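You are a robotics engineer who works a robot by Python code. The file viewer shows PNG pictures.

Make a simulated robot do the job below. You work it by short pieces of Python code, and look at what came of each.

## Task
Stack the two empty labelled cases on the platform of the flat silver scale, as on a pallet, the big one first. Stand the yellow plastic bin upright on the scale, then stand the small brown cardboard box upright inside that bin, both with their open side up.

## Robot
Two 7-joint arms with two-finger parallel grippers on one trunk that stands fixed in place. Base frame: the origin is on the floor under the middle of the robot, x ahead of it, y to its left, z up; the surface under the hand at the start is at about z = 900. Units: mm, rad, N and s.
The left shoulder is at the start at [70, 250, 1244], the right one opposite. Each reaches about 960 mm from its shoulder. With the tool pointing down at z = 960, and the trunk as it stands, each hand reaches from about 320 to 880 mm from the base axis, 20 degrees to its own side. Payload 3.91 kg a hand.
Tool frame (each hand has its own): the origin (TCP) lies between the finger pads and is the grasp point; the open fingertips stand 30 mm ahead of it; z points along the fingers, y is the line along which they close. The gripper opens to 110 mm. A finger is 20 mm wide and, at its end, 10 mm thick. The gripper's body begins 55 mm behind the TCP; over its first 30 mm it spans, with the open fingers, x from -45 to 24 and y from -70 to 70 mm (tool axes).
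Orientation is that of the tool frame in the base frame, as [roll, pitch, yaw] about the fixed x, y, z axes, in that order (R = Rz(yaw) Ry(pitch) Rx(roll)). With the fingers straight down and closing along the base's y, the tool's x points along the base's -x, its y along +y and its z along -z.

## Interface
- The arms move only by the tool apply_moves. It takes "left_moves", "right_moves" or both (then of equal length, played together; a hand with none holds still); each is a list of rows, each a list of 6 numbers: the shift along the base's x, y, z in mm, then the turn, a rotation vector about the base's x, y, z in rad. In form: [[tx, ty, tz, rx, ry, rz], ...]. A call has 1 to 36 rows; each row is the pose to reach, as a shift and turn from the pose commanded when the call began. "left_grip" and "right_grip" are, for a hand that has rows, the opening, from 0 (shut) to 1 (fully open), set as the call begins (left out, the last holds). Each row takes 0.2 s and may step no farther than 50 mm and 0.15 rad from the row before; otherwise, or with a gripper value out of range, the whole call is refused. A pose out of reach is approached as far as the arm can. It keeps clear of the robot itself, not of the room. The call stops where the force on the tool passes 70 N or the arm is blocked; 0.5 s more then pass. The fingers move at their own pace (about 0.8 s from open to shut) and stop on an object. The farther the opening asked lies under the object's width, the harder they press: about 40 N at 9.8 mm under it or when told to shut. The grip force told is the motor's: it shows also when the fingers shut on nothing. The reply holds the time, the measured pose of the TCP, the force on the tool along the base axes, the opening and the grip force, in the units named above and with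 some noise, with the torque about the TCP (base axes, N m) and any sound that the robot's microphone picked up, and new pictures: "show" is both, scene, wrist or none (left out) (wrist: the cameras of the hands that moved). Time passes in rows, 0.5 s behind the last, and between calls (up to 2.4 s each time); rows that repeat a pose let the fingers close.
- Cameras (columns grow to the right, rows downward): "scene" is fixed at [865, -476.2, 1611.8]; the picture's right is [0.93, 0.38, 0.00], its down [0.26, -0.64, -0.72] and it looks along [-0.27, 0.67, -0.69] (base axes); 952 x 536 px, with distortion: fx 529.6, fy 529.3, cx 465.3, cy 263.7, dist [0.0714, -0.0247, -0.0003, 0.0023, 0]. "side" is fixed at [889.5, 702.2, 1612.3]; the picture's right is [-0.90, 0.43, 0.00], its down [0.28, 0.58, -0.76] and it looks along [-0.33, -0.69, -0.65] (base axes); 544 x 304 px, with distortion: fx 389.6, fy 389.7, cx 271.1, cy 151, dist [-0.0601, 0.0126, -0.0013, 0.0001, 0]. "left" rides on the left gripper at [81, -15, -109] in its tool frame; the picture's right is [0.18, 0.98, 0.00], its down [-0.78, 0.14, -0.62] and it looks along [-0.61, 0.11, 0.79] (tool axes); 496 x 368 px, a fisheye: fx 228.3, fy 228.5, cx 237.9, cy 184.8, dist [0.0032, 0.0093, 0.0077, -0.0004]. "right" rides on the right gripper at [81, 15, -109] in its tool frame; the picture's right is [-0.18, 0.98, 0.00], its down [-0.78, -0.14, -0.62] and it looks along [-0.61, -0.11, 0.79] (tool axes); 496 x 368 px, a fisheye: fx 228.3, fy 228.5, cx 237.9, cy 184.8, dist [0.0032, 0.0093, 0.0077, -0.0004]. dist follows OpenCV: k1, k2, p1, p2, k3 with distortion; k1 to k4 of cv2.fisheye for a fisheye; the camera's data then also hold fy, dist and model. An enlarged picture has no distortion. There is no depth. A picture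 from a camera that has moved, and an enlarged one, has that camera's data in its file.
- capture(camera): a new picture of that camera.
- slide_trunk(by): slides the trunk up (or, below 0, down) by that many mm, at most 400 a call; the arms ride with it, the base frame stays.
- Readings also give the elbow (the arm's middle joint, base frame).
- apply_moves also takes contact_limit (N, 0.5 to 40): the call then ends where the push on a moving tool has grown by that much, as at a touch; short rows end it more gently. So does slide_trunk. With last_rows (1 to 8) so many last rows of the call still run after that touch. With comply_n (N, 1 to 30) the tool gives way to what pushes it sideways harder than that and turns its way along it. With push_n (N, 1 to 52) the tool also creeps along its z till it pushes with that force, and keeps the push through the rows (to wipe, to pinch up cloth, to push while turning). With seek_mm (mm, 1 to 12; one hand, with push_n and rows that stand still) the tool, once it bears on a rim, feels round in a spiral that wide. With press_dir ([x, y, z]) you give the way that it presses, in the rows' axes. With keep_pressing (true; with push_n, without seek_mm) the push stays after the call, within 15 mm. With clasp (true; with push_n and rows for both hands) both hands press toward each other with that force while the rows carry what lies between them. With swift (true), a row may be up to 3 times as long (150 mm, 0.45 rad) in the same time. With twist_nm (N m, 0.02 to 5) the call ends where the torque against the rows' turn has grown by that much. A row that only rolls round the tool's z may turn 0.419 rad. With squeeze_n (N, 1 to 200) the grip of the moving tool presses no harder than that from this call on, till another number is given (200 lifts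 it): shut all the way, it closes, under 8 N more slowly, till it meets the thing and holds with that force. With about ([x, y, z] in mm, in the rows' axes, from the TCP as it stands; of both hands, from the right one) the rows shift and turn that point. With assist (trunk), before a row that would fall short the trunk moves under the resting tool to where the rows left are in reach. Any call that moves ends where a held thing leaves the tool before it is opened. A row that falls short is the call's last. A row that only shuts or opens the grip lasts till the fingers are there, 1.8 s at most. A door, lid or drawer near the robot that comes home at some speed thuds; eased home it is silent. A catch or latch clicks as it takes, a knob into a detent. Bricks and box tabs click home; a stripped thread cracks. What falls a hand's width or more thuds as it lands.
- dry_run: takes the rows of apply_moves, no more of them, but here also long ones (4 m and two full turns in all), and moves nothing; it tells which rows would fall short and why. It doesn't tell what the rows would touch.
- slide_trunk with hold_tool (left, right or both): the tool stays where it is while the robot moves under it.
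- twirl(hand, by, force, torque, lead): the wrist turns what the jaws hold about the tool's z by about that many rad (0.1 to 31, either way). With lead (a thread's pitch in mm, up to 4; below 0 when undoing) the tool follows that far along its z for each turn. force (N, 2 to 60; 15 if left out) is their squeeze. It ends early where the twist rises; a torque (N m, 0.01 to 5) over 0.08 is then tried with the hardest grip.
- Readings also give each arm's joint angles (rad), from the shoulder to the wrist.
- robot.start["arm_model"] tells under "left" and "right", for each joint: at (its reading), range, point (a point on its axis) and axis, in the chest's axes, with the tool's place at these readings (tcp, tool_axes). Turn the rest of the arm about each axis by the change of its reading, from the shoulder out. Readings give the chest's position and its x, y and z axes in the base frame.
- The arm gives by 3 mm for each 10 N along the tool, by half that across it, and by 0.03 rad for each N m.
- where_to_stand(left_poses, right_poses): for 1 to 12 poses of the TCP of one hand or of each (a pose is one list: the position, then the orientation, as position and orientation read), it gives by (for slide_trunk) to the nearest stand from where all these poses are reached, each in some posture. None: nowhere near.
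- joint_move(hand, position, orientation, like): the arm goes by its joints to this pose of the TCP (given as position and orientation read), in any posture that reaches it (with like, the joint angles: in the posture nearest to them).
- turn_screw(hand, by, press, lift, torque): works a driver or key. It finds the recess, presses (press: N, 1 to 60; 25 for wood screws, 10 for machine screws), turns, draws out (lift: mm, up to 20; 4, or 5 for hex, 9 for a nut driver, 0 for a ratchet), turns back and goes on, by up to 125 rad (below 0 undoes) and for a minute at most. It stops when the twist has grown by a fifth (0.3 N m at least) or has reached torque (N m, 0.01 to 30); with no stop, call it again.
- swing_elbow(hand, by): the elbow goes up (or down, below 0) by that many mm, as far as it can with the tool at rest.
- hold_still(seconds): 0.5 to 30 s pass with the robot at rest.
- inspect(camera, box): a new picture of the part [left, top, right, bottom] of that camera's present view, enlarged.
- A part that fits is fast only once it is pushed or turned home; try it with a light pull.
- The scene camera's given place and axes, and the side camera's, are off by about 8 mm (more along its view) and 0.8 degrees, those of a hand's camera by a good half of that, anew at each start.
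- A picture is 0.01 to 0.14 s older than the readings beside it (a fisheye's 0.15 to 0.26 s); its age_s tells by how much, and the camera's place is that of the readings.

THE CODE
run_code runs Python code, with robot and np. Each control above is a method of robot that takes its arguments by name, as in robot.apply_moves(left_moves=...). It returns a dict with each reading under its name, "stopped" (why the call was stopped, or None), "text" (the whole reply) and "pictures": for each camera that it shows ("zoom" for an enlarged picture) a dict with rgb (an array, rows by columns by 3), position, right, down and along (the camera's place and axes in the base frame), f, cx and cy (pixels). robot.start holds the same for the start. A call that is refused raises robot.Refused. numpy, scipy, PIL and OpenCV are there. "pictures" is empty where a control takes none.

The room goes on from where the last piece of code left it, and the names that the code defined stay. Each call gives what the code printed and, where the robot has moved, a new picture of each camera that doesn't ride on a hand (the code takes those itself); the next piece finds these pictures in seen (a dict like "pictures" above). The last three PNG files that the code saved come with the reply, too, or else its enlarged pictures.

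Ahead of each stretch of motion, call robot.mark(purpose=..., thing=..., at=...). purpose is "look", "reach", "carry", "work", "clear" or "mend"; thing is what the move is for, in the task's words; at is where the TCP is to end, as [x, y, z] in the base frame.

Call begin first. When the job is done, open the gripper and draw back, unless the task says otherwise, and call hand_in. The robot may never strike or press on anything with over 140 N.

Request:
begin()

```text
The code runs in /workdir/runs/start0.
time: 0.0
left_position: [466.7, 314.0, 1227.3]
left_orientation: [-3.141, -0.002, 3.141]
left_force: [0.3, 0.4, 0.3]
left_moment: [-0.02, 0.0, 0.0]
left_grip_width: 110.4
left_gripper_force: 0.0
left_joint angles: [-0.344, 2.311, 0.52, 2.051, 2.222, -1.319, 0.719]
left_elbow: [181.2, 537.4, 1499.0]
right_position: [569.8, -89.8, 1204.7]
right_orientation: [-3.141, -0.002, -3.14]
right_force: [-0.5, 0.0, 0.2]
right_moment: [0.02, -0.01, -0.01]
right_grip_width: 109.7
right_gripper_force: 0.0
right_joint angles: [1.761, 0.497, -1.424, 1.686, -1.375, 1.784, -1.922]
right_elbow: [421.7, -423.7, 1317.0]
trunk travel left (down, up): [-679.0, 261.0]
chest position: [5.9, 0.6, 1244.4]
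chest axes: [[1.0, 0.0, -0.0036], [0.0, 1.0, -0.0007], [0.0036, 0.0007, 1.0]]
at 0 s; pictures: scene, side
```

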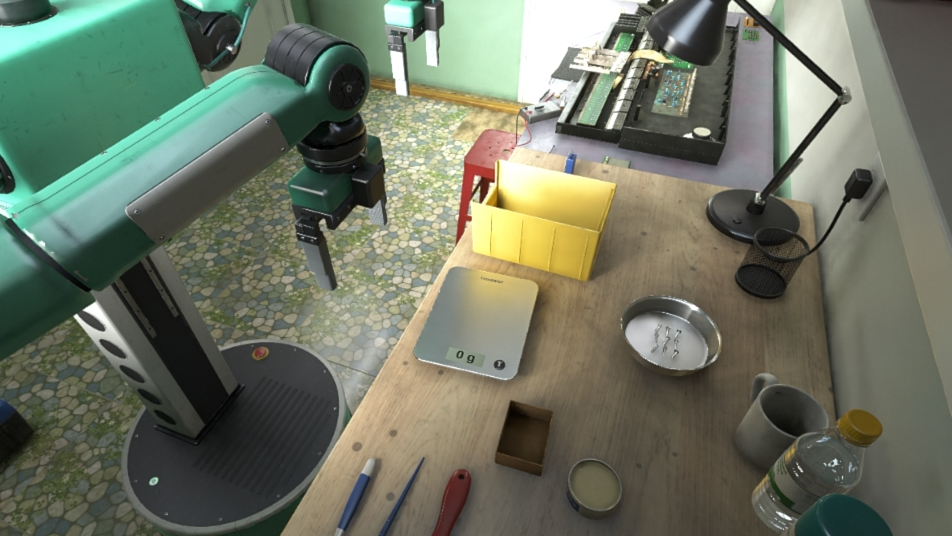

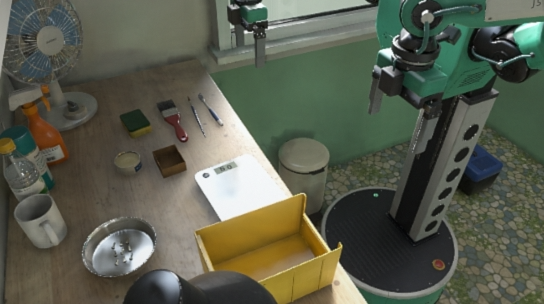

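```python
from PIL import Image
print(robot.start.keys())
for k,v in robot.start['pictures'].items():
    print(k,{a:(b if a!='rgb' else b.shape) for a,b in v.items()})
print(robot.start['arm_model'])
a=robot.inspect(camera='scene',box=[400,130,660,400])
print(a['text'])
print({a:(b if a!='rgb' else b.shape) for a,b in a['pictures']['zoom'].items()})
b=robot.inspect(camera='side',box=[170,140,370,304])
c=robot.inspect(camera='scene',box=[470,380,590,500])
```

```text
dict_keys(['stopped', 'text', 'time', 'left_position', 'left_orientation', 'left_force', 'left_moment', 'left_grip_width', 'left_gripper_force', 'left_joint angles', 'left_elbow', 'right_position', 'right_orientation', 'right_force', 'right_moment', 'right_grip_width', 'right_gripper_force', 'right_joint angles', 'right_elbow', 'trunk travel left (down, up)', 'chest position', 'chest axes', 'pictures', 'arm_model'])
scene {'position': array([ 865. , -476.2, 1611.8]), 'right': array([0.9266, 0.3761, 0.    ]), 'down': array([ 0.2602, -0.641 , -0.7221]), 'along': array([-0.2716,  0.6691, -0.6917]), 'f': 529.6, 'cx': 465.3, 'cy': 263.7, 'fy': 529.3, 'dist': array([ 0.0714, -0.0247, -0.0003,  0.0023,  0.    ]), 'model': 'radial', 'age_s': 0.047, 'rgb': (536, 952, 3)}
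right {'position': array([ 490.4,  -74.9, 1315. ]), 'right': array([1.783e-01, 9.840e-01, 9.000e-04]), 'down': array([ 0.7756, -0.1411,  0.6152]), 'along': array([ 0.6055, -0.109 , -0.7883]), 'f': 228.3, 'cx': 237.9, 'cy': 184.8, 'fy': 228.5, 'dist': array([ 0.0032,  0.0093,  0.0077, -0.0004]), 'model': 'fisheye', 'age_s': 0.183, 'rgb': (368, 496, 3)}
left {'position': array([ 387.3,  298.2, 1336.3]), 'right': array([-1.773e-01,  9.842e-01,  3.000e-04]), 'down': array([0.7777, 0.1399, 0.6129]), 'along': array([ 0.6031,  0.1088, -0.7902]), 'f': 228.3, 'cx': 237.9, 'cy': 184.8, 'fy': 228.5, 'dist': array([ 0.0032,  0.0093,  0.0077, -0.0004]), 'model': 'fisheye', 'age_s': 0.212, 'rgb': (368, 496, 3)}
side {'position': array([ 889.5,  702.2, 1612.3]), 'right': array([-0.9026,  0.4304,  0.    ]), 'down': array([ 0.278 ,  0.583 , -0.7634]), 'along': array([-0.3286, -0.6891, -0.6459]), 'f': 389.6, 'cx': 271.1, 'cy': 151.0, 'fy': 389.7, 'dist': array([-0.0601,  0.0126, -0.0013,  0.0001,  0.    ]), 'model': 'radial', 'age_s': 0.064, 'rgb': (304, 544, 3)}
{'left': {'at': [-0.34296, 2.31134, 0.51993, 2.05129, 2.22128, -1.31999, 0.71873], 'range': [[-1.15192, 2.96706], [-0.40143, 2.56563], [-2.56563, 2.56563], [0.03491, 2.51327], [-2.86234, 2.86234], [-2.00713, 2.00713], [-3.00197, 3.00197]], 'point': [[65.5, 173.5, 0.7], [65.5, 249.1, 0.7], [92.5, 337.6, 77.2], [174.2, 537.5, 256.6], [273.3, 471.9, 239.5], [457.0, 311.3, 178.0], [457.4, 311.4, 123.0]], 'axis': [[0.0, -1.0, -0.0007], [0.9429, 0.0002, -0.333], [-0.2246, -0.7377, -0.6367], [0.2551, 0.5861, -0.769], [-0.7301, 0.6382, 0.2442], [-0.6589, -0.7522, -0.0043], [-0.006, -0.0005, 1.0]], 'slides': [False, False, False, False, False, False, False], 'tcp': [458.2, 311.4, -12.0], 'tool_axes': [[-1.0, 0.0007, -0.006], [0.0006, 1.0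, 0.0005], [0.006, 0.0005, -1.0]]}, 'right': {'at': [1.76086, 0.49794, -1.42489, 1.68564, -1.37602, 1.78303, -1.92073], 'range': [[-1.15192, 2.96706], [-0.40143, 2.56563], [-2.56563, 2.56563], [0.03491, 2.51327], [-2.86234, 2.86234], [-2.00713, 2.00713], [-3.00197, 3.00197]], 'point': [[65.5, -175.3, 0.4], [65.5, -250.9, 0.4], [169.0, -308.2, 20.6], [419.1, -424.6, 72.6], [476.8, -323.4, 101.7], [560.8, -92.4, 155.4], [561.2, -92.4, 100.4]], 'axis': [[0.0, -1.0, -0.0007], [0.1925, 0.0007, -0.9813], [0.8621, -0.4778, 0.1688], [-0.2586, -0.1284, 0.9574], [0.334, 0.9181, 0.2134], [-0.9393, 0.343, -0.0055], [0.0062, 0.0008, -1.0]], 'slides': [False, False, False, False, False, False, False], 'tcp': [562.0, -92.3, -34.6], 'tool_axes': [[-1.0, 0.0001, -0.0062], [0.0001, 1.0, 0.0008], [0.0062, 0.0008, -1.0]]}}
2.00 times; it has an f, cx and cy of its own
{'position': array([ 865. , -476.2, 1611.8]), 'right': array([0.9266, 0.3761, 0.    ]), 'down': array([ 0.2602, -0.641 , -0.7221]), 'along': array([-0.2716,  0.6691, -0.6917]), 'f': 1057.2, 'cx': 348.9, 'cy': 265.6, 'age_s': 0.047, 'rgb': (537, 952, 3)}
at 0 s; pictures: 002_zoom.png, 003_zoom.png, 004_zoom.png
```

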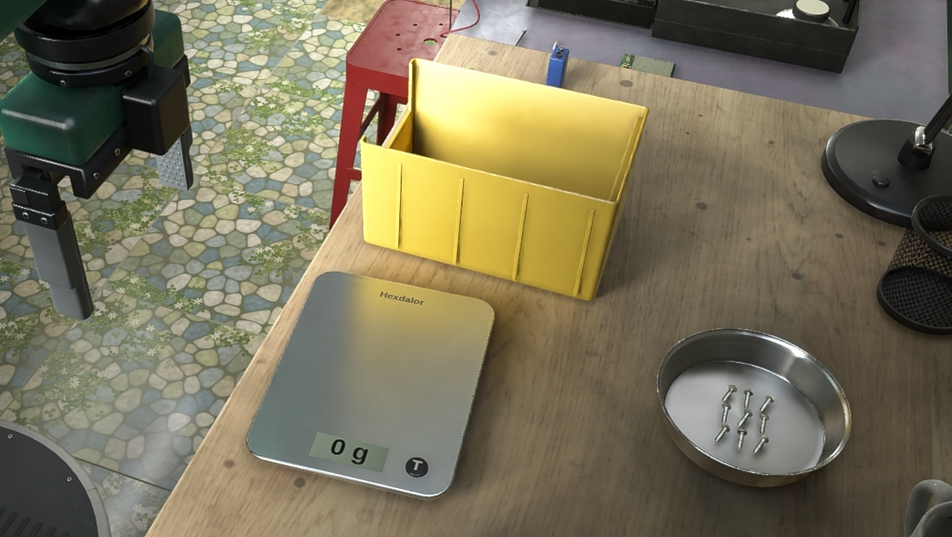

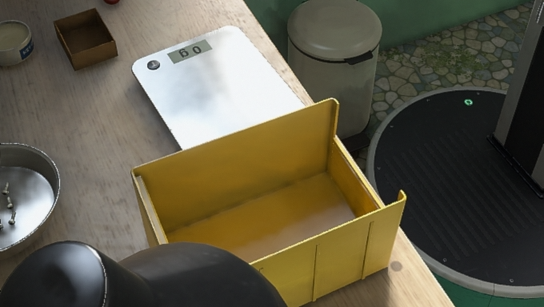

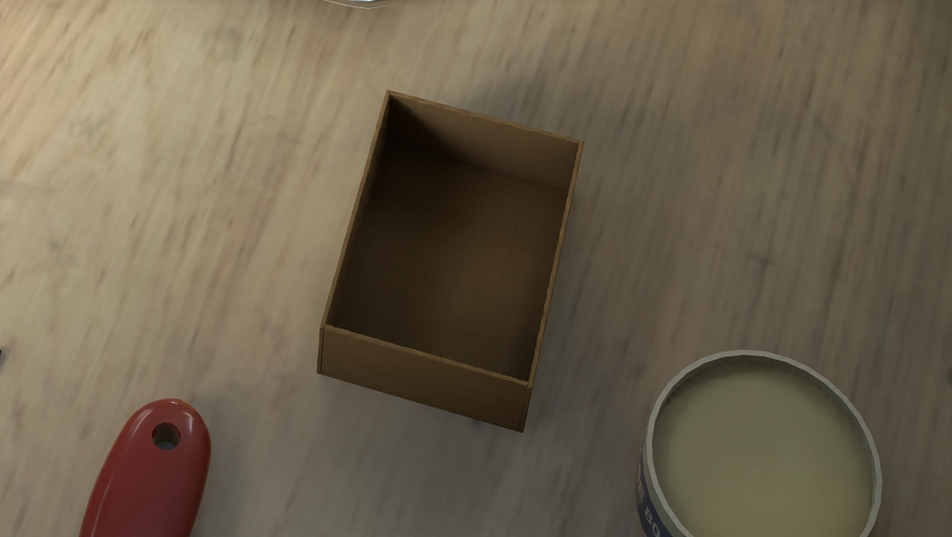

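```python
Z={'a':a['pictures']['zoom'],'b':b['pictures']['zoom'],'c':c['pictures']['zoom']}
L0=robot.capture(camera='left')['pictures']['left']
R0=robot.capture(camera='right')['pictures']['right']
Image.fromarray(L0['rgb']).resize((992,736),Image.LANCZOS).save('L0.png')
Image.fromarray(R0['rgb']).resize((992,736),Image.LANCZOS).save('R0.png')
```

```text
at 0 s; pictures: L0.png, R0.png
```

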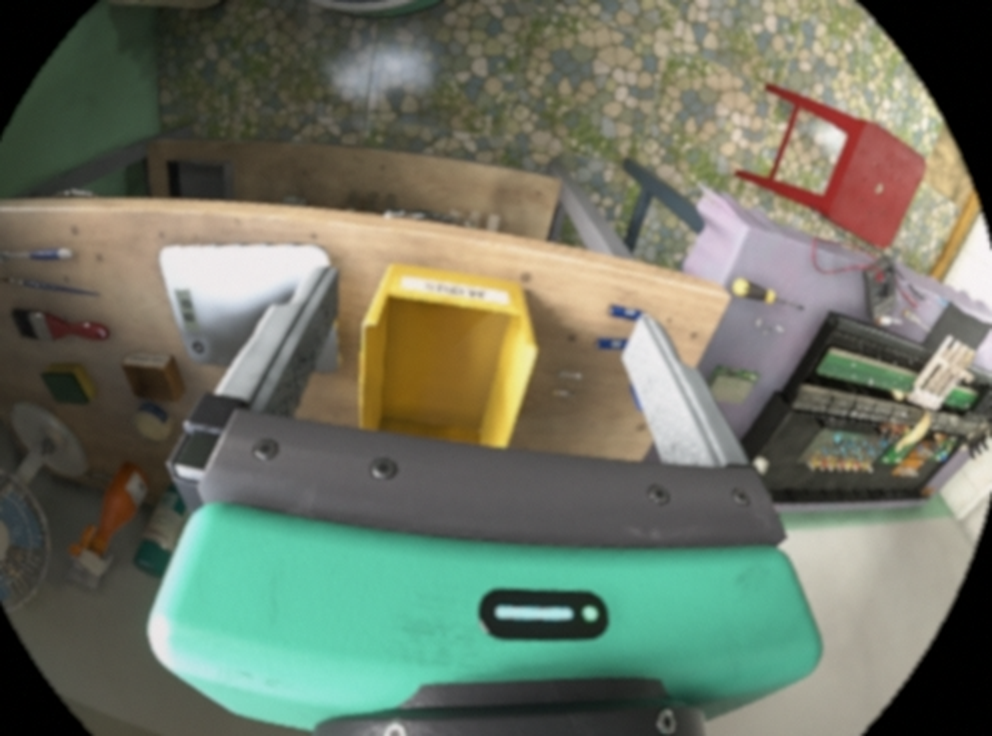

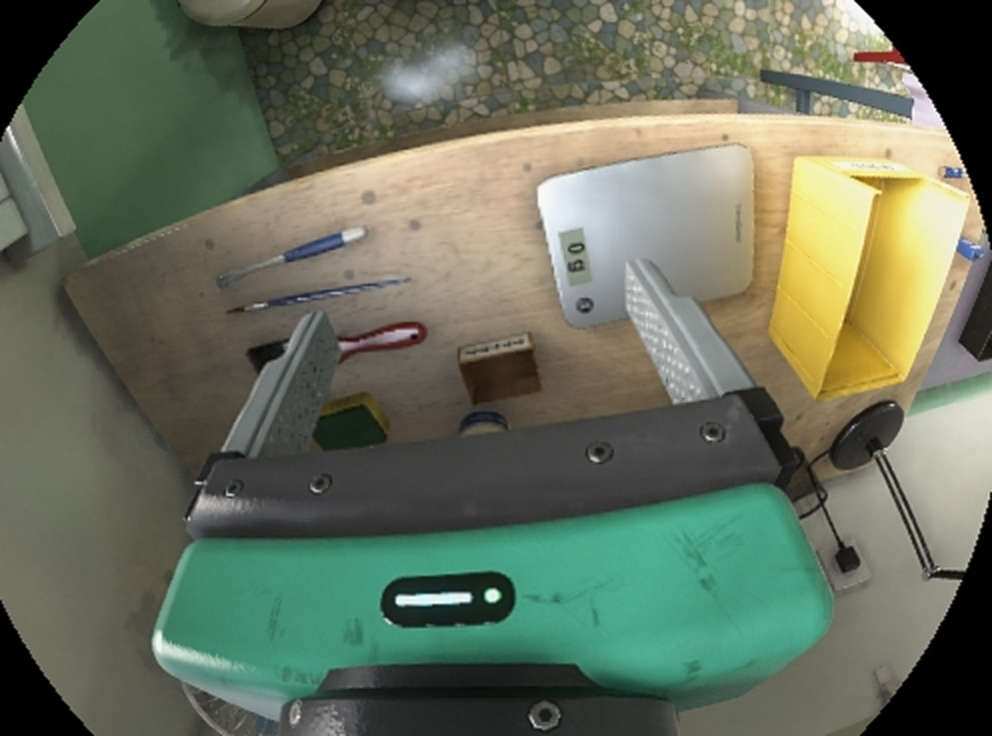

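```python
Z['l1']=robot.inspect(camera='left',box=[160,115,290,230])['pictures']['zoom']
Z['r1']=robot.inspect(camera='right',box=[360,60,496,210])['pictures']['zoom']
Z['r2']=robot.inspect(camera='right',box=[215,60,390,210])['pictures']['zoom']
for k in ['l1','r1','r2']:
    print({a:(b if a!='rgb' else b.shape) for a,b in Z[k].items()})
```

```text
{'position': array([ 387.3,  298.2, 1336.3]), 'right': array([-1.773e-01,  9.842e-01,  3.000e-04]), 'down': array([0.7777, 0.1399, 0.6129]), 'along': array([ 0.6031,  0.1088, -0.7902]), 'f': 818.1, 'cx': 299.6, 'cy': 296.9, 'age_s': 0.212, 'rgb': (496, 496, 3)}
{'position': array([ 490.4,  -74.9, 1315. ]), 'right': array([1.783e-01, 9.840e-01, 9.000e-04]), 'down': array([ 0.7756, -0.1411,  0.6152]), 'along': array([ 0.6055, -0.109 , -0.7883]), 'f': 212.3, 'cx': 40.5, 'cy': 455.1, 'age_s': 0.183, 'rgb': (496, 496, 3)}
{'position': array([ 490.4,  -74.9, 1315. ]), 'right': array([1.783e-01, 9.840e-01, 9.000e-04]), 'down': array([ 0.7756, -0.1411,  0.6152]), 'along': array([ 0.6055, -0.109 , -0.7883]), 'f': 497.5, 'cx': 55.4, 'cy': 396.0, 'age_s': 0.183, 'rgb': (496, 496, 3)}
at 0 s; pictures: 007_zoom.png, 008_zoom.png, 009_zoom.png
```

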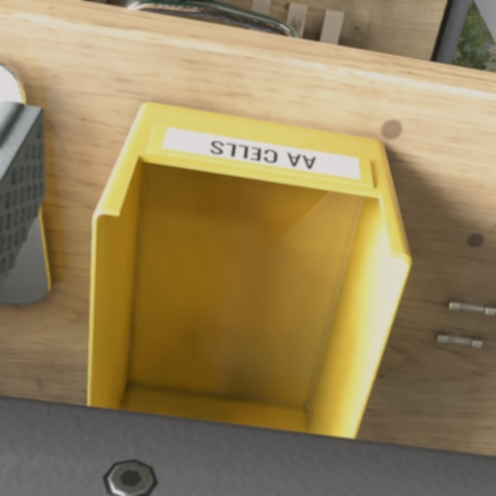

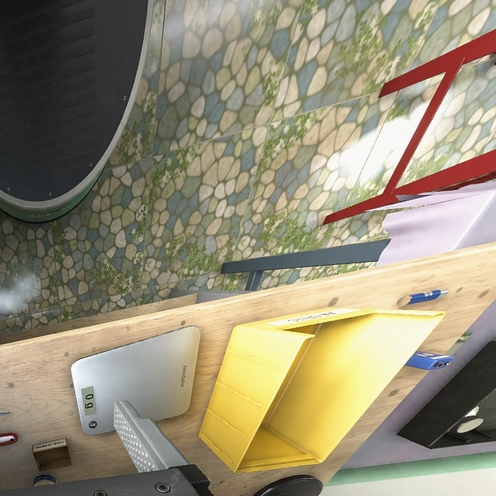

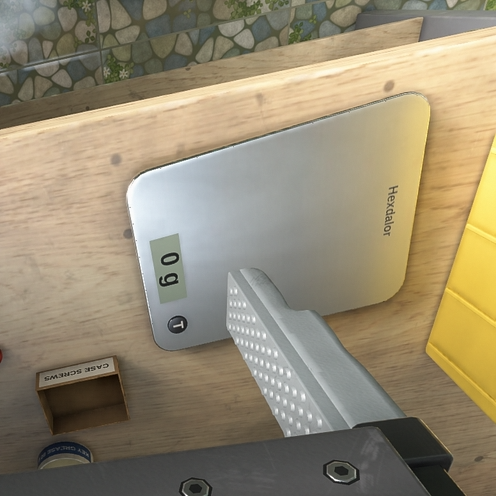

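```python
import cv2
from scipy.spatial.transform import Rotation as Rot
from scipy.optimize import least_squares
def norm_xy(p,u,v):
    K=np.array([[p['f'],0,p['cx']],[0,p.get('fy',p['f']),p['cy']],[0,0,1.]])
    pt=np.array([[[u,v]]],float)
    if p.get('model')=='fisheye':
        return cv2.fisheye.undistortPoints(pt,K,np.array(p['dist'],float))[0,0]
    if p.get('model')=='radial':
        return cv2.undistortPoints(pt,K,np.array(p['dist'],float))[0,0]
    return np.array([(u-p['cx'])/p['f'],(v-p['cy'])/p['f']])
def axes(p):
    M=np.array([p['right'],p['down'],p['along']]).T
    U,_,Vt=np.linalg.svd(M); return U@Vt
def ray(p,u,v):
    x,y=norm_xy(p,u,v); d=axes(p)@np.array([x,y,1.]); return np.array(p['position'],float),d/np.linalg.norm(d)
def onz(p,u,v,z):
    o,d=ray(p,u,v); return o+d*(z-o[2])/d[2]
def proj(p,P):
    q=axes(p).T@(np.array(P,float)-p['position'])
    K=np.array([[p['f'],0,p['cx']],[0,p.get('fy',p['f']),p['cy']],[0,0,1.]])
    if p.get('model')=='fisheye':
        return cv2.fisheye.projectPoints(q.reshape(1,1,3),np.zeros(3),np.zeros(3),K,np.array(p['dist'],float))[0][0,0]
    if p.get('model')=='radial':
        return cv2.projectPoints(q.reshape(1,1,3),np.zeros(3),np.zeros(3),K,np.array(p['dist'],float))[0][0,0]
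    return np.array([p['cx']+p['f']*q[0]/q[2],p['cy']+p['f']*q[1]/q[2]])
def tri(obs):
    A=np.zeros((3,3));bb=np.zeros(3);rs=[]
    for p,u,v in obs:
        o,d=ray(p,u,v);M=np.eye(3)-np.outer(d,d);A+=M;bb+=M@o;rs.append((o,M))
    P=np.linalg.solve(A,bb)
    return P,[round(float(np.linalg.norm(M@(P-o))),1) for o,M in rs]
np.set_printoptions(precision=2,suppress=True)
Z['s1']=robot.inspect(camera='scene',box=[460,150,630,290])['pictures']['zoom']
Z['s2']=robot.inspect(camera='scene',box=[400,255,550,390])['pictures']['zoom']
Z['d1']=robot.inspect(camera='side',box=[185,185,355,304])['pictures']['zoom']
Z['d2']=robot.inspect(camera='side',box=[145,135,300,225])['pictures']['zoom']
Image.fromarray(Z['s1']['rgb']).save('s1.png')
Image.fromarray(Z['s2']['rgb']).save('s2.png')
im=np.vstack([Z['d1']['rgb'],Z['d2']['rgb']]);print(Z['d1']['rgb'].shape,Z['d2']['rgb'].shape)
Image.fromarray(im).resize((im.shape[1]*2,im.shape[0]*2),Image.LANCZOS).save('d.png')
```

```text
(307, 544, 3) (307, 544, 3)
at 0 s; pictures: s1.png, s2.png, d.png
```

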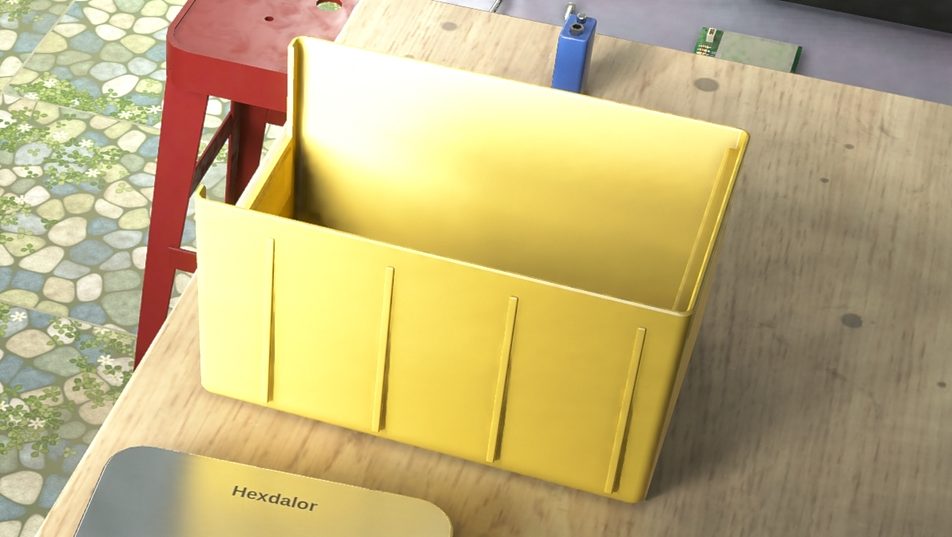

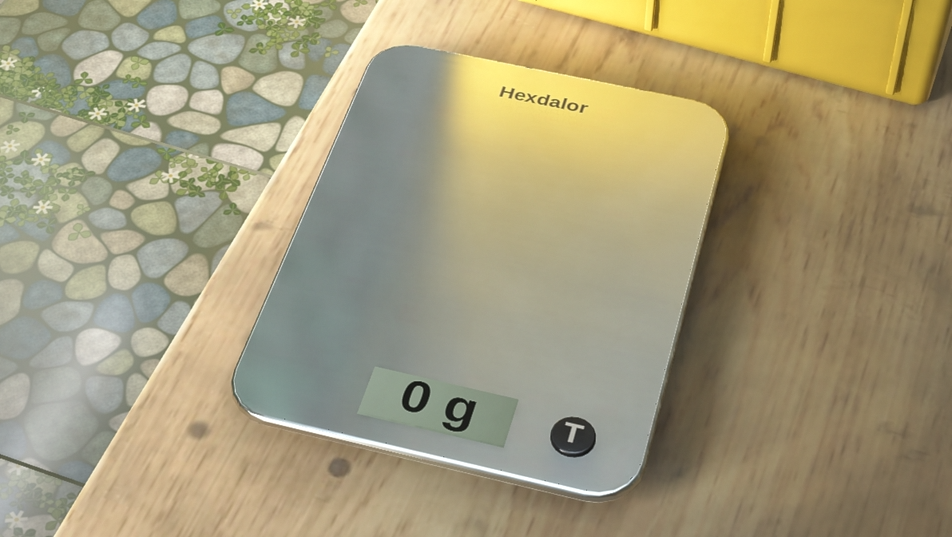

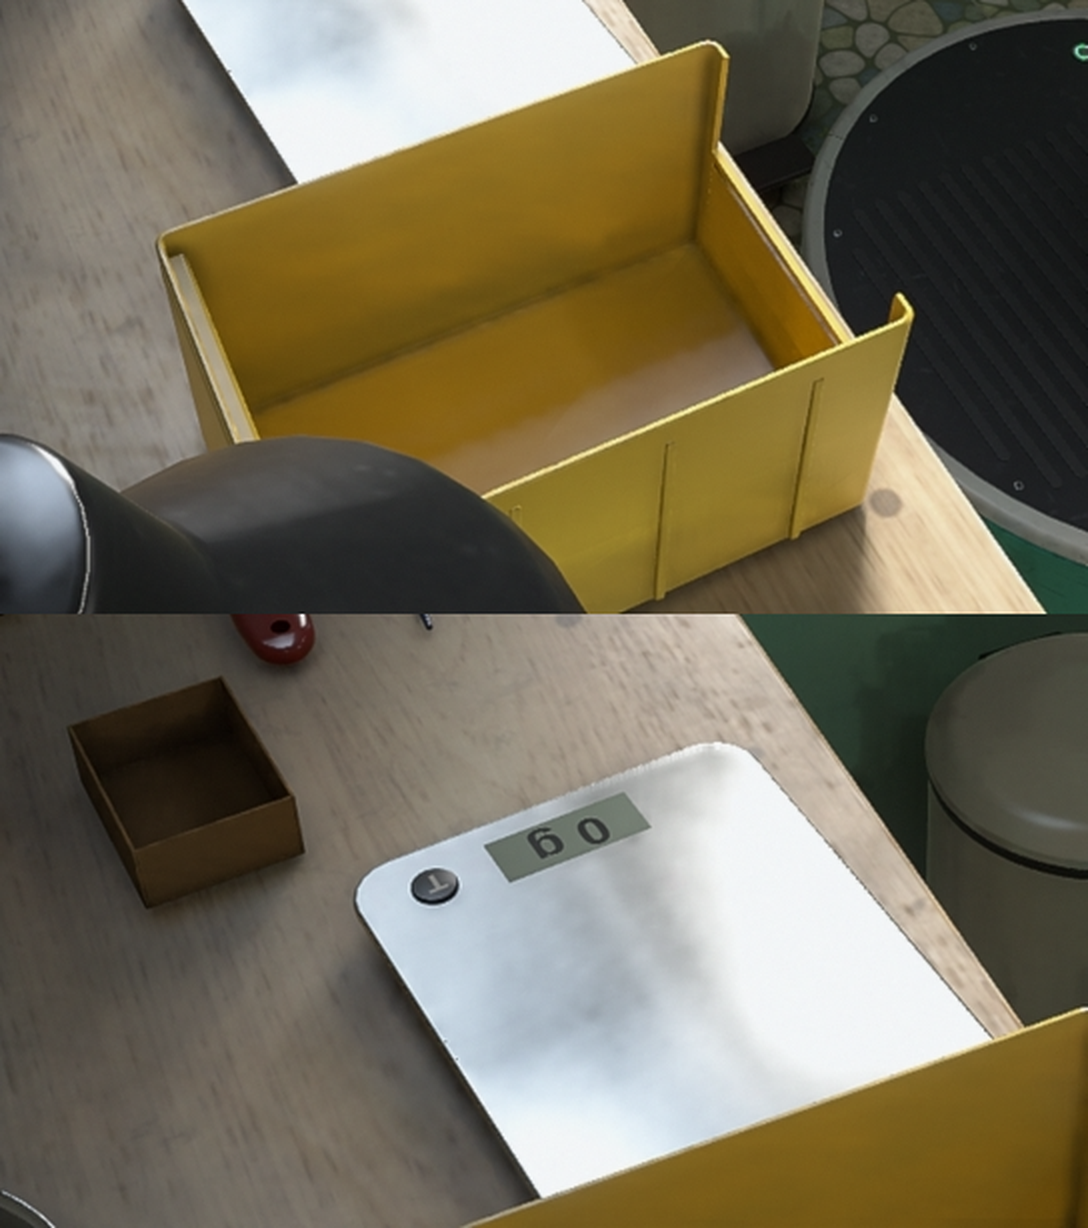

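```python
Z['r3']=robot.inspect(camera='right',box=[215,150,285,215])['pictures']['zoom']
Z['r4']=robot.inspect(camera='right',box=[385,100,450,200])['pictures']['zoom']
Z['l2']=robot.inspect(camera='left',box=[60,115,170,205])['pictures']['zoom']
for k in ['r3','r4','l2']:
    Image.fromarray(Z[k]['rgb']).resize((992,992),Image.LANCZOS).save(k+'.png')
```

```text
at 0 s; pictures: r3.png, r4.png, l2.png
```

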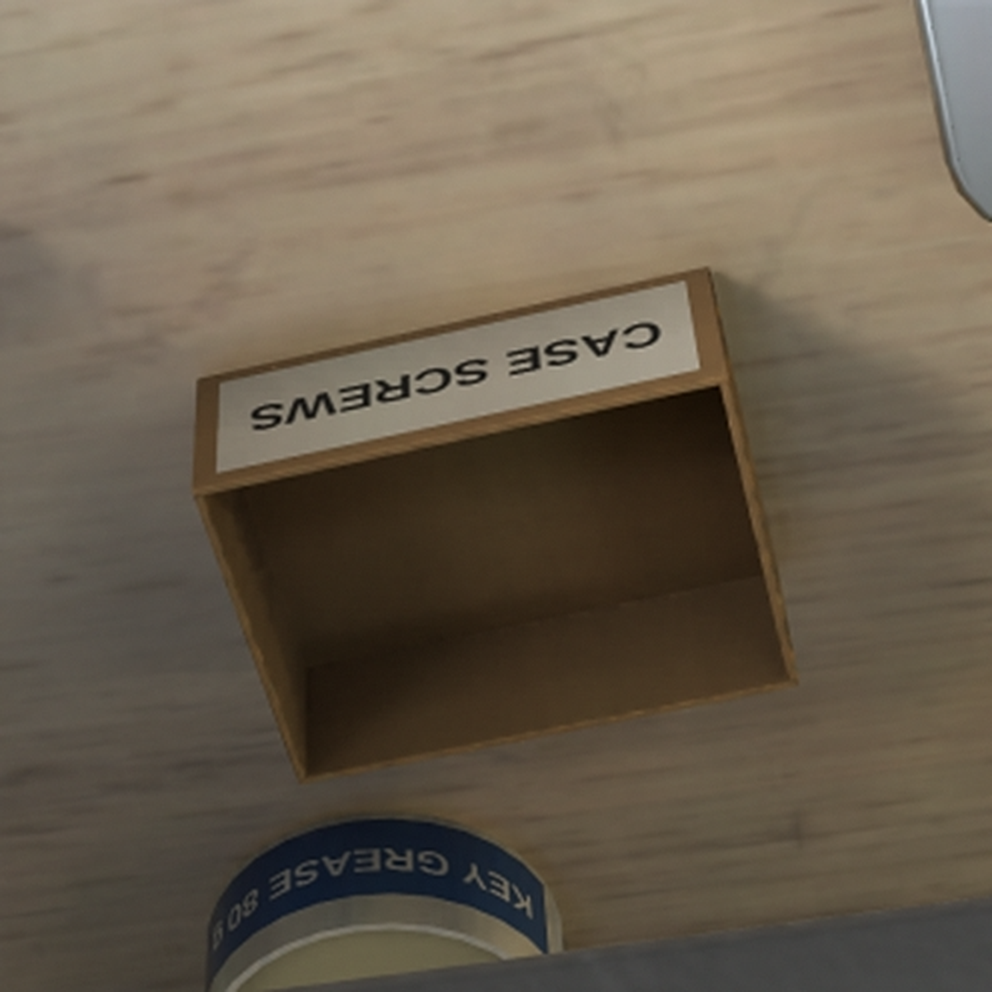

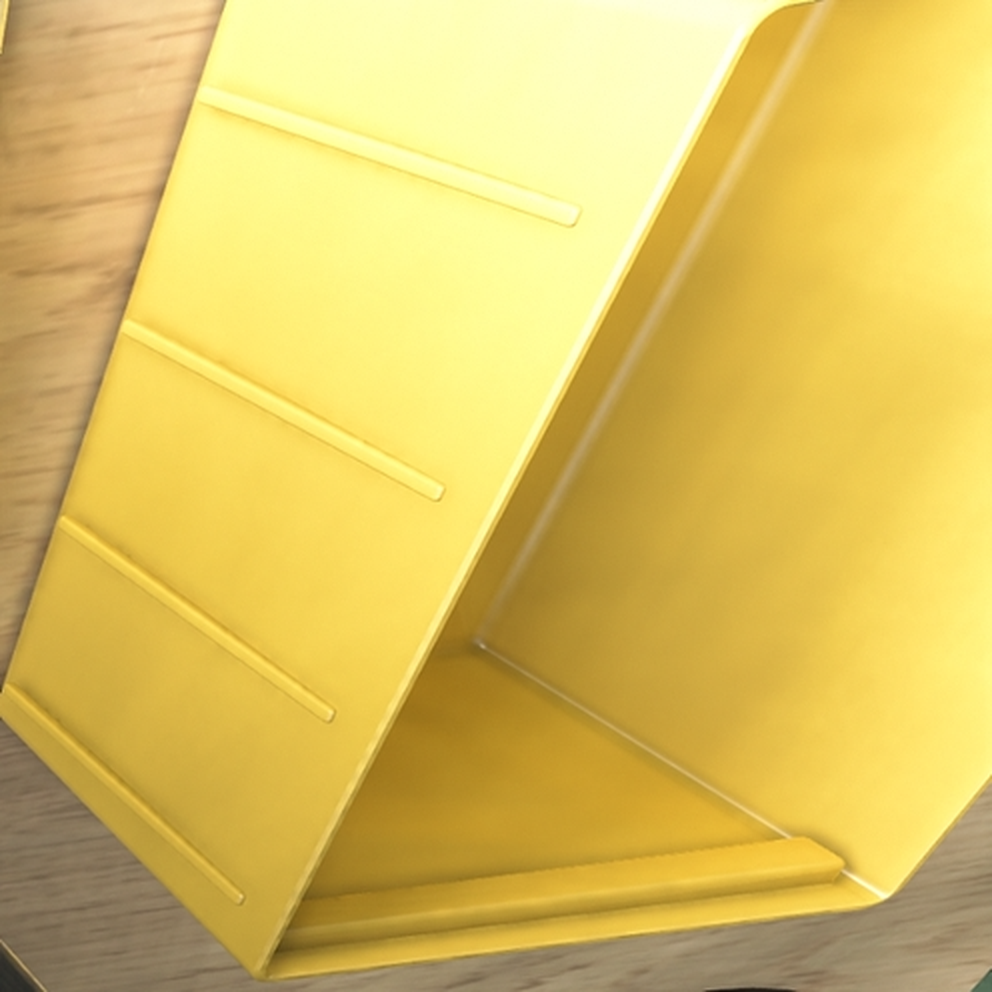

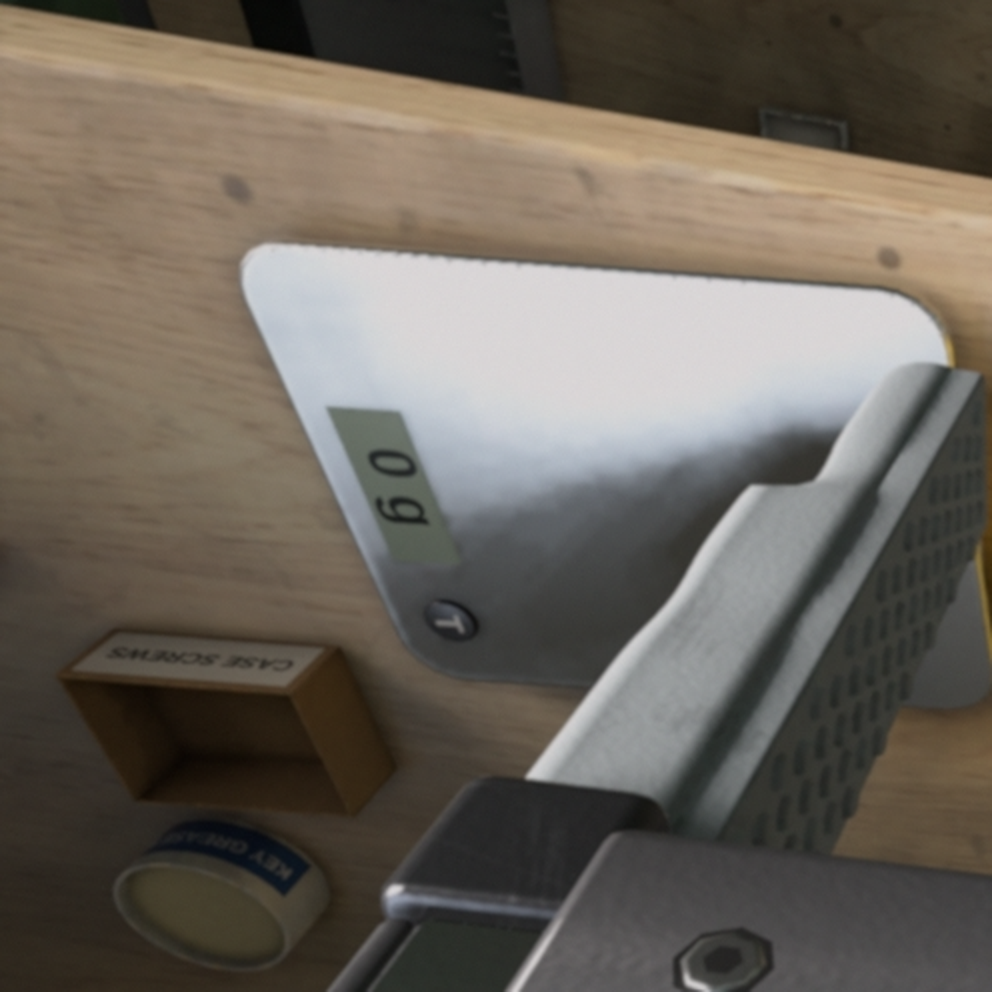

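```python
def h(u,v): return ((u+.5)/2-.5,(v+.5)/2-.5)
def d2(u,v): return ('d2',)+h(u,v-614)
def H(k,u,v): return (k,)+h(u,v)
OBS={
'T':[('s2',573,434),d2(435,884),('r2',177,325),H('l2',449,622)],
'D1':[('s2',377,367),d2(651,827),('r2',178,233),H('l2',400,412)],
'D2':[('s2',518,399),d2(509,882),('r2',187,297),H('l2',463,565)],
'D3':[('s2',505,447),d2(485,845),('r2',160,304),H('l2',392,560)],
'D4':[('s2',358,413),d2(625,793),('r2',149,240),H('l2',327,407)],
'B1':[('c',388,90),d2(294,795),H('r3',730,378),H('l2',293,692)],
'B2':[('c',584,141),d2(134,851),H('r3',798,684),H('l2',352,815)],
'B3':[('c',532,386),d2(68,727),H('r3',301,781),H('l2',135,801)],
'B4':[('c',321,326),d2(221,677),H('r3',194,494),H('l2',59,676)],
'b1':[d2(303,851),H('r3',710,267),H('l2',340,647)],
'b2':[d2(147,907),H('l2',396,767)],
'b4':[('c',318,373),H('r3',197,379),H('l2',111,630)],
'k1':[('s2',198,430),('r2',116,159),H('l2',235,188)],
'k2':[('r2',389,86),H('l2',889,257)],
'k3':[H('d1',884,502),('l1',391,129)],
'f1':[('s1',202,187),H('d1',725,55),('l1',119,213)],
'f2':[('s1',291,44),H('d1',898,294),('l1',391,254)],
'c2':[('s1',690,315),H('d1',160,238),H('r4',262,978)],
'c3':[('s1',747,132),H('r4',886,902)],
'rib1':[('s1',271,238),H('r4',577,214)],
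'rib2':[('s1',390,267),H('r4',441,491)],
'rib3':[('s1',514,297),H('r4',333,714)],
'rib4':[('s1',643,329),H('r4',242,898)],
'rb1':[('s1',267,401),H('r4',202,94)],
'rb2':[('s1',376,430),H('r4',125,327)],
'rb3':[('s1',490,461),H('r4',62,522)],
}
camof=lambda k:{'s':'scene','a':'scene','c':'scene','d':'side','b':'side','l':'left','r':'right'}[k[0]]
CAMS=['scene','side','left','right']
def corr(p,x):
    q=dict(p);A=axes(p);A2=A@Rot.from_rotvec(x[3:6]).as_matrix()
    q['position']=np.array(p['position'])+A@x[:3];q['right'],q['down'],q['along']=A2.T;return q
def ba(OBS,table=('b1','b2','b4','k1','k2','k3')):
    names=list(OBS)
    P0=np.array([tri([(Z[k],u,v) for k,u,v in OBS[n]])[0] for n in names])
    def res(x):
        C={c:x[6*i:6*i+6] for i,c in enumerate(CAMS)};P=x[24:-1].reshape(-1,3);r=[]
        ZZ={k:corr(Z[k],C[camof(k)]) for k in {o[0] for n in names for o in OBS[n]}}
        for n,p in zip(names,P):
            for k,u,v in OBS[n]:
                r+=list((proj(ZZ[k],p)-[u,v])/1.2)
            if n in table: r.append((p[2]-x[-1])/0.7)
        for c in CAMS:
            s=1 if c in('scene','side') else .55
            r+=list(C[c][:3]/(np.array([5,5,8])*s))+list(C[c][3:]/(0.009*s))
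        return np.array(r)
    s=least_squares(res,np.r_[np.zeros(24),P0.ravel(),900],x_scale='jac')
    C={c:s.x[6*i:6*i+6] for i,c in enumerate(CAMS)};P=dict(zip(names,s.x[24:-1].reshape(-1,3)))
    print('rms',np.sqrt(np.mean(s.fun**2)),'table',s.x[-1])
    for c in CAMS: print(c,C[c][:3],np.degrees(C[c][3:]))
    return C,P
C,P=ba(OBS)
ZC=lambda k:corr(Z[k],C[camof(k)])
for n in P: print(n,P[n],tri([(ZC(k),u,v) for k,u,v in OBS[n]])[1])
```

```text
rms 0.4049178090505137 table 897.990078694229
scene [2.34 2.7  5.19] [-0.3   0.26  0.44]
side [ 0.97  5.42 -3.55] [-0.53 -0.02 -0.4 ]
left [-2.37 -0.95 -3.96] [-0.13 -0.02  0.07]
right [ 1.14  0.85 -2.7 ] [-0.01  0.04  0.19]
T [735.55  -3.25 918.22] [0.4, 0.3, 0.5, 0.0]
D1 [650.59   0.07 916.15] [0.3, 0.3, 0.1, 0.0]
D2 [709.52   6.1  916.4 ] [0.4, 0.1, 0.1, 0.4]
D3 [712.16 -17.56 916.49] [0.4, 0.8, 0.4, 0.2]
D4 [652.42 -23.25 915.85] [0.0, 0.5, 0.4, 0.6]
B1 [771.87 -61.81 927.71] [0.2, 0.5, 0.3, 0.5]
B2 [834.68 -57.05 927.8 ] [0.6, 0.1, 0.3, 0.8]
B3 [ 841.27 -140.01  927.27] [0.2, 0.3, 0.1, 0.3]
B4 [ 778.5  -145.06  927.59] [0.7, 0.2, 0.5, 0.5]
b1 [771.76 -61.74 898.16] [0.6, 0.5, 0.0]
b2 [834.6  -57.67 897.89] [0.3, 0.3]
b4 [ 778.27 -145.55  898.07] [0.2, 0.5, 0.4]
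k1 [589.91 -42.89 897.95] [0.2, 0.3, 0.2]
k2 [576.79 156.25 898.  ] [0.3, 0.3]
k3 [589.98 387.19 897.86] [0.1, 0.1]
f1 [ 594.01  249.34 1022.26] [0.4, 0.4, 0.6]
f2 [ 593.92  376.62 1023.44] [0.3, 0.4, 0.1]
c2 [ 826.32  240.84 1022.38] [0.3, 0.3, 0.1]
c3 [ 825.35  385.01 1023.76] [0.1, 0.1]
rib1 [ 632.79  237.63 1011.16] [0.0, 0.0]
rib2 [ 690.9   237.24 1011.35] [0.1, 0.1]
rib3 [ 749.29  237.69 1011.02] [0.1, 0.1]
rib4 [ 808.15  238.01 1010.35] [0.1, 0.1]
rb1 [633.63 238.8  905.96] [0.2, 0.2]
rb2 [691.43 237.29 907.54] [0.1, 0.1]
rb3 [749.61 237.51 907.14] [0.1, 0.1]
at 0 s; pictures: none, as the robot has not moved
```

```python
s2=ZC('s2')
for n,(u,v) in dict(l1=(362,75),l2=(238,365),t1=(420,47),t2=(690,99),r1=(727,140),r2=(645,460),b1=(270,418),b2=(585,494),Tl=(551,436),Tr=(595,436),Tt=(575,417),H1=(500,92),H2=(587,108)).items(): print(n,onz(s2,u,v,916.2))
s1=ZC('s1')
print('bin bottom',onz(s1,204,389,898),onz(s1,642,503,898))
print(onz(ZC('l1'),144,102,898),onz(ZC('l1'),384,141,898))
print('front wall top',tri([(ZC('d1'),)+h(718,148),(ZC('l1'),141,156)]))
print('floor corner',tri([(ZC('d1'),)+h(697,243),(ZC('l1'),146,165)]), tri([(ZC('r4'),)+h(480,645),(ZC('l1'),309,407)]))
# top-down rectified view
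def ortho(p,z,x0,x1,y0,y1,s=2):
    xs=np.arange(x1,x0,-1/s);ys=np.arange(y1,y0,-1/s)
    X,Y=np.meshgrid(xs,ys,indexing='ij');Q=np.stack([X,Y,np.full_like(X,z)],-1)-p['position'];q=Q@axes(p)
    K=np.array([[p['f'],0,p['cx']],[0,p.get('fy',p['f']),p['cy']],[0,0,1.]])
    if p.get('model')=='radial': uv=cv2.projectPoints(q.reshape(-1,1,3),np.zeros(3),np.zeros(3),K,np.array(p['dist'],float))[0].reshape(X.shape+(2,))
    elif p.get('model')=='fisheye': uv=cv2.fisheye.projectPoints(q.reshape(-1,1,3),np.zeros(3),np.zeros(3),K,np.array(p['dist'],float))[0].reshape(X.shape+(2,))
    else: uv=np.stack([p['cx']+p['f']*q[...,0]/q[...,2],p['cy']+p['f']*q[...,1]/q[...,2]],-1)
    return cv2.remap(p['rgb'],uv[...,0].astype(np.float32),uv[...,1].astype(np.float32),cv2.INTER_LINEAR)
Image.fromarray(ortho(ZC('a'),916.2,550,850,-80,260,3)).save('o.png')
S0=corr(robot.start['pictures']['scene'],C['scene']);D0=corr(robot.start['pictures']['side'],C['side'])
print('lamp base',onz(S0,752,215,910))
print('lamp head',tri([(S0,690,28),(D0,215,305)]))
a=robot.inspect(camera='scene',box=[600,0,900,260])
```

```text
l1 [579.9  151.01 916.2 ]
l2 [598.07 -19.63 916.2 ]
t1 [597.89 177.9  916.2 ]
t2 [724.97 191.49 916.2 ]
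r1 [747.7 173.  916.2]
r2 [765.09  -2.99 916.2 ]
b1 [621.06 -38.48 916.2 ]
b2 [748.38 -26.26 916.2 ]
Tl [727.36  -5.8  916.2 ]
Tr [743.44   0.53 916.2 ]
Tt [733.2    6.21 916.2 ]
H1 [642.9  164.01 916.2 ]
H2 [683.15 168.93 916.2 ]
bin bottom [597.92 243.87 898.  ] [824.02 245.53 898.  ]
[598.32 242.79 898.  ] [598.16 384.83 898.  ]
front wall top (array([594.4 , 251.14, 967.71]), [0.3, 0.3])
floor corner (array([613.81, 257.85, 932.  ]), [8.8, 8.8]) (array([819.91, 380.67, 904.45]), [0.0, 0.0])
lamp base [1090.49  540.57  910.  ]
lamp head (array([ 866.94,  521.53, 1259.39]), [6.4, 6.4])
at 0 s; pictures: o.png
```

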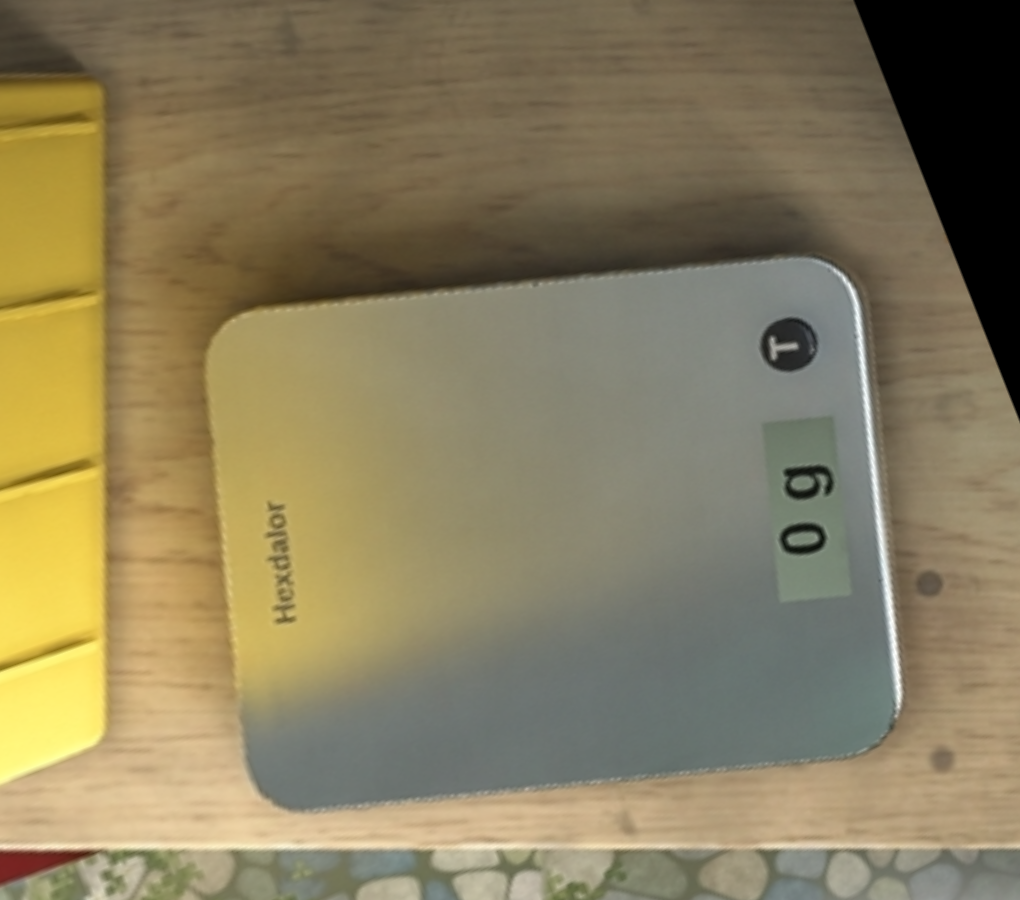

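```python
Z['dg1']=robot.inspect(camera='side',box=[350,20,470,170])['pictures']['zoom']
Z['sg']=robot.inspect(camera='scene',box=[260,110,420,300])['pictures']['zoom']
Z['sl']=robot.inspect(camera='scene',box=[360,0,760,200])['pictures']['zoom']
Image.fromarray(Z['dg1']['rgb']).resize((1088,614),Image.LANCZOS).save('g1.png')
Image.fromarray(Z['sg']['rgb']).save('g2.png')
Image.fromarray(Z['sl']['rgb']).save('g3.png')
print(proj(ZC('dg1'),L0['position'])*2,proj(ZC('sg'),R0['position']),proj(ZC('sl'),L0['position']))
```

```text
[679.55 100.32] [294.8   51.95] [ 6.03 -9.5 ]
at 0 s; pictures: g1.png, g2.png, g3.png
```

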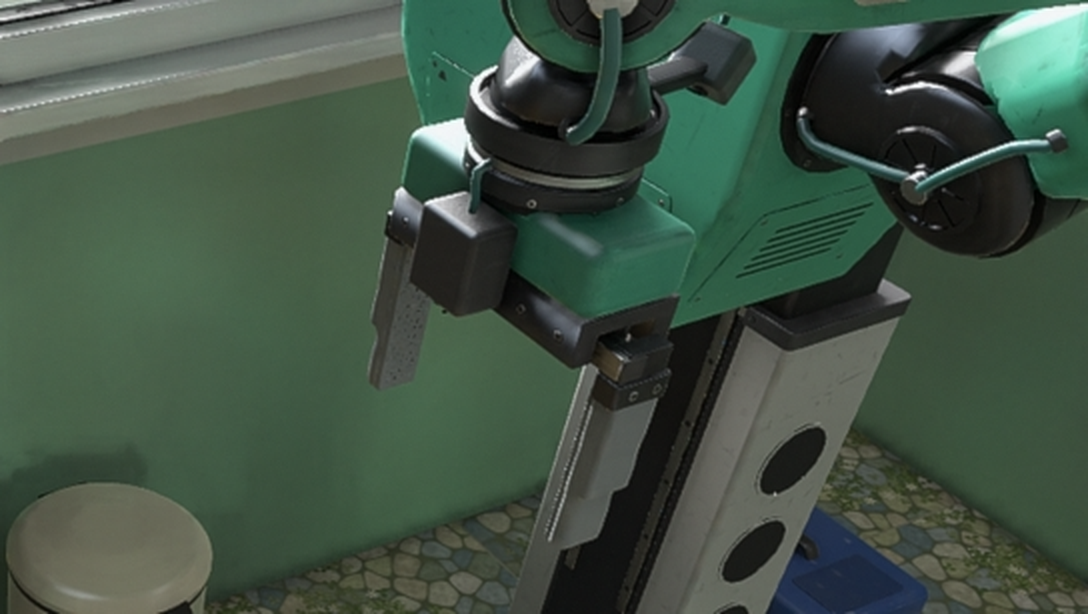

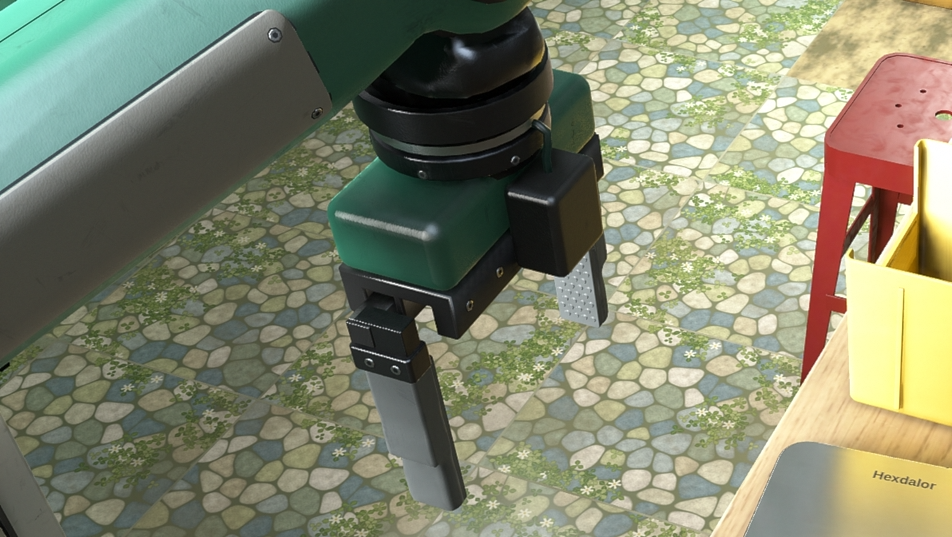

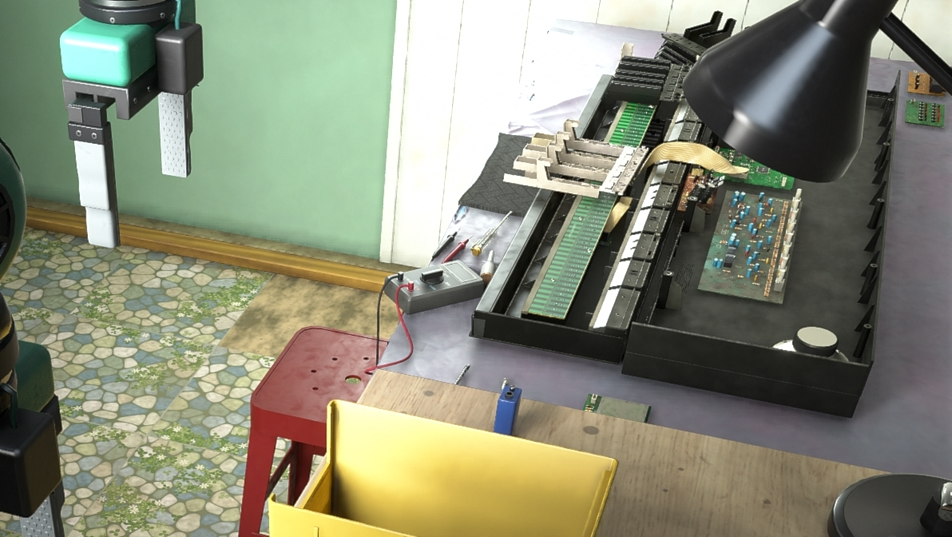

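```python
for uv in [(819,381),(670,443),(516,508)]: print(onz(ZC('d1'),*h(*uv),1011))
for uv in [(870,334),(700,407),(500,490)]: print('rim',onz(ZC('d1'),*h(*uv),1023))
RD=Rot.from_matrix(np.diag([-1.,1,-1]))
def Ryaw(deg): return Rot.from_euler('z',deg,degrees=True)*RD
cmd={hd:[np.array(robot.start[hd+'_position'],float),Rot.from_euler('xyz',robot.start[hd+'_orientation'])] for hd in('left','right')}
def bez(cp,t):
    cp=[np.array(c,float) for c in cp]
    while len(cp)>1: cp=[(1-t)*a+t*b for a,b in zip(cp,cp[1:])]
    return cp[0]
def plan(hd,cps,R1=None,step=40,rstep=0.13,rspan=(0,1),start=None,nmin=2):
    p0,R0_=start or cmd[hd]
    R1=R0_ if R1 is None else R1
    pts=np.array([bez([p0]+list(cps),t) for t in np.linspace(0,1,400)])
    s=np.r_[0,np.cumsum(np.linalg.norm(np.diff(pts,axis=0),axis=1))]
    rv=(R1*R0_.inv()).as_rotvec()
    def ease(t,a=.25):
        t=np.clip(t,0,1);v=1/(1-a)
        return np.where(t<a,v*t*t/(2*a),np.where(t>1-a,1-v*(1-t)**2/(2*a),v*(t-a/2)))
    for n in range(nmin,37):
        t=np.arange(n+1)/n
        q=np.stack([np.interp(ease(t)*s[-1],s,pts[:,i]) for i in range(3)],1)-p0
        r=np.outer(ease((t-rspan[0])/(rspan[1]-rspan[0])),rv)
        if np.linalg.norm(np.diff(q,axis=0),axis=1).max()<=step and np.linalg.norm(np.diff(r,axis=0),axis=1).max()<=rstep: break
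    return np.hstack([q,r])[1:].tolist()
def go(hd,rows,grip=None,**kw):
    k={hd+'_moves':rows};k.update(kw)
    if grip is not None:k[hd+'_grip']=grip
    r=robot.apply_moves(**k)
    if r['stopped']: cmd[hd]=[np.array(r[hd+'_position'],float),Rot.from_euler('xyz',r[hd+'_orientation'])]
    else: cmd[hd]=[cmd[hd][0]+rows[-1][:3],Rot.from_rotvec(rows[-1][3:])*cmd[hd][1]]
    print(r['text']);return r
def rel(hd,p,R): return list(np.array(p,float)-cmd[hd][0])+list((R*cmd[hd][1].inv()).as_rotvec())
print(robot.dry_run(left_moves=[rel('left',p,Ryaw(y)) for p,y in [((715,385.5,1075),0),((715,385.5,1003),0),((715,385.5,1050),0),((668,164,1050),5.8),((668,164,1021),5.8),((668,164,1100),5.8)]])['text'])
for sg in (90,-90):
    print(sg,robot.dry_run(right_moves=[rel('right',p,Ryaw(y+sg)) for p,y in [((806.6,-101,1000),4.6),((806.6,-101,936),4.6),((806.6,-101,1000),4.6),((770,-60,1110),4.6),((671,91,1110),5.8),((671,91,958),5.8)]])['text'])
```

```text
[ 633.38  389.1  1011.  ]
[ 692.2   388.64 1011.  ]
[ 749.87  388.49 1011.  ]
rim [ 612.39  386.63 1023.  ]
rim [ 680.51  387.17 1023.  ]
rim [ 754.78  386.8  1023.  ]
left hand would fall short: row 2, 4, 5, 6 (row 2: joint 1, 2 at its end (1 is at the shoulder); short by 6.0 mm and 0.0 rad; another posture of the arm reaches the last pose; with assist the robot looks for a place from which the rows are in reach)
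90 right hand would fall short: row 1, 2, 3, 4, 5, 6 (row 1: joint 7 at its end (1 is at the shoulder); short by 161.0 mm and 0.855 rad; another posture of the arm reaches the last pose; with assist the robot looks for a place from which the rows are in reach)
-90 every row is in reach
at 0 s; pictures: scene, side
```

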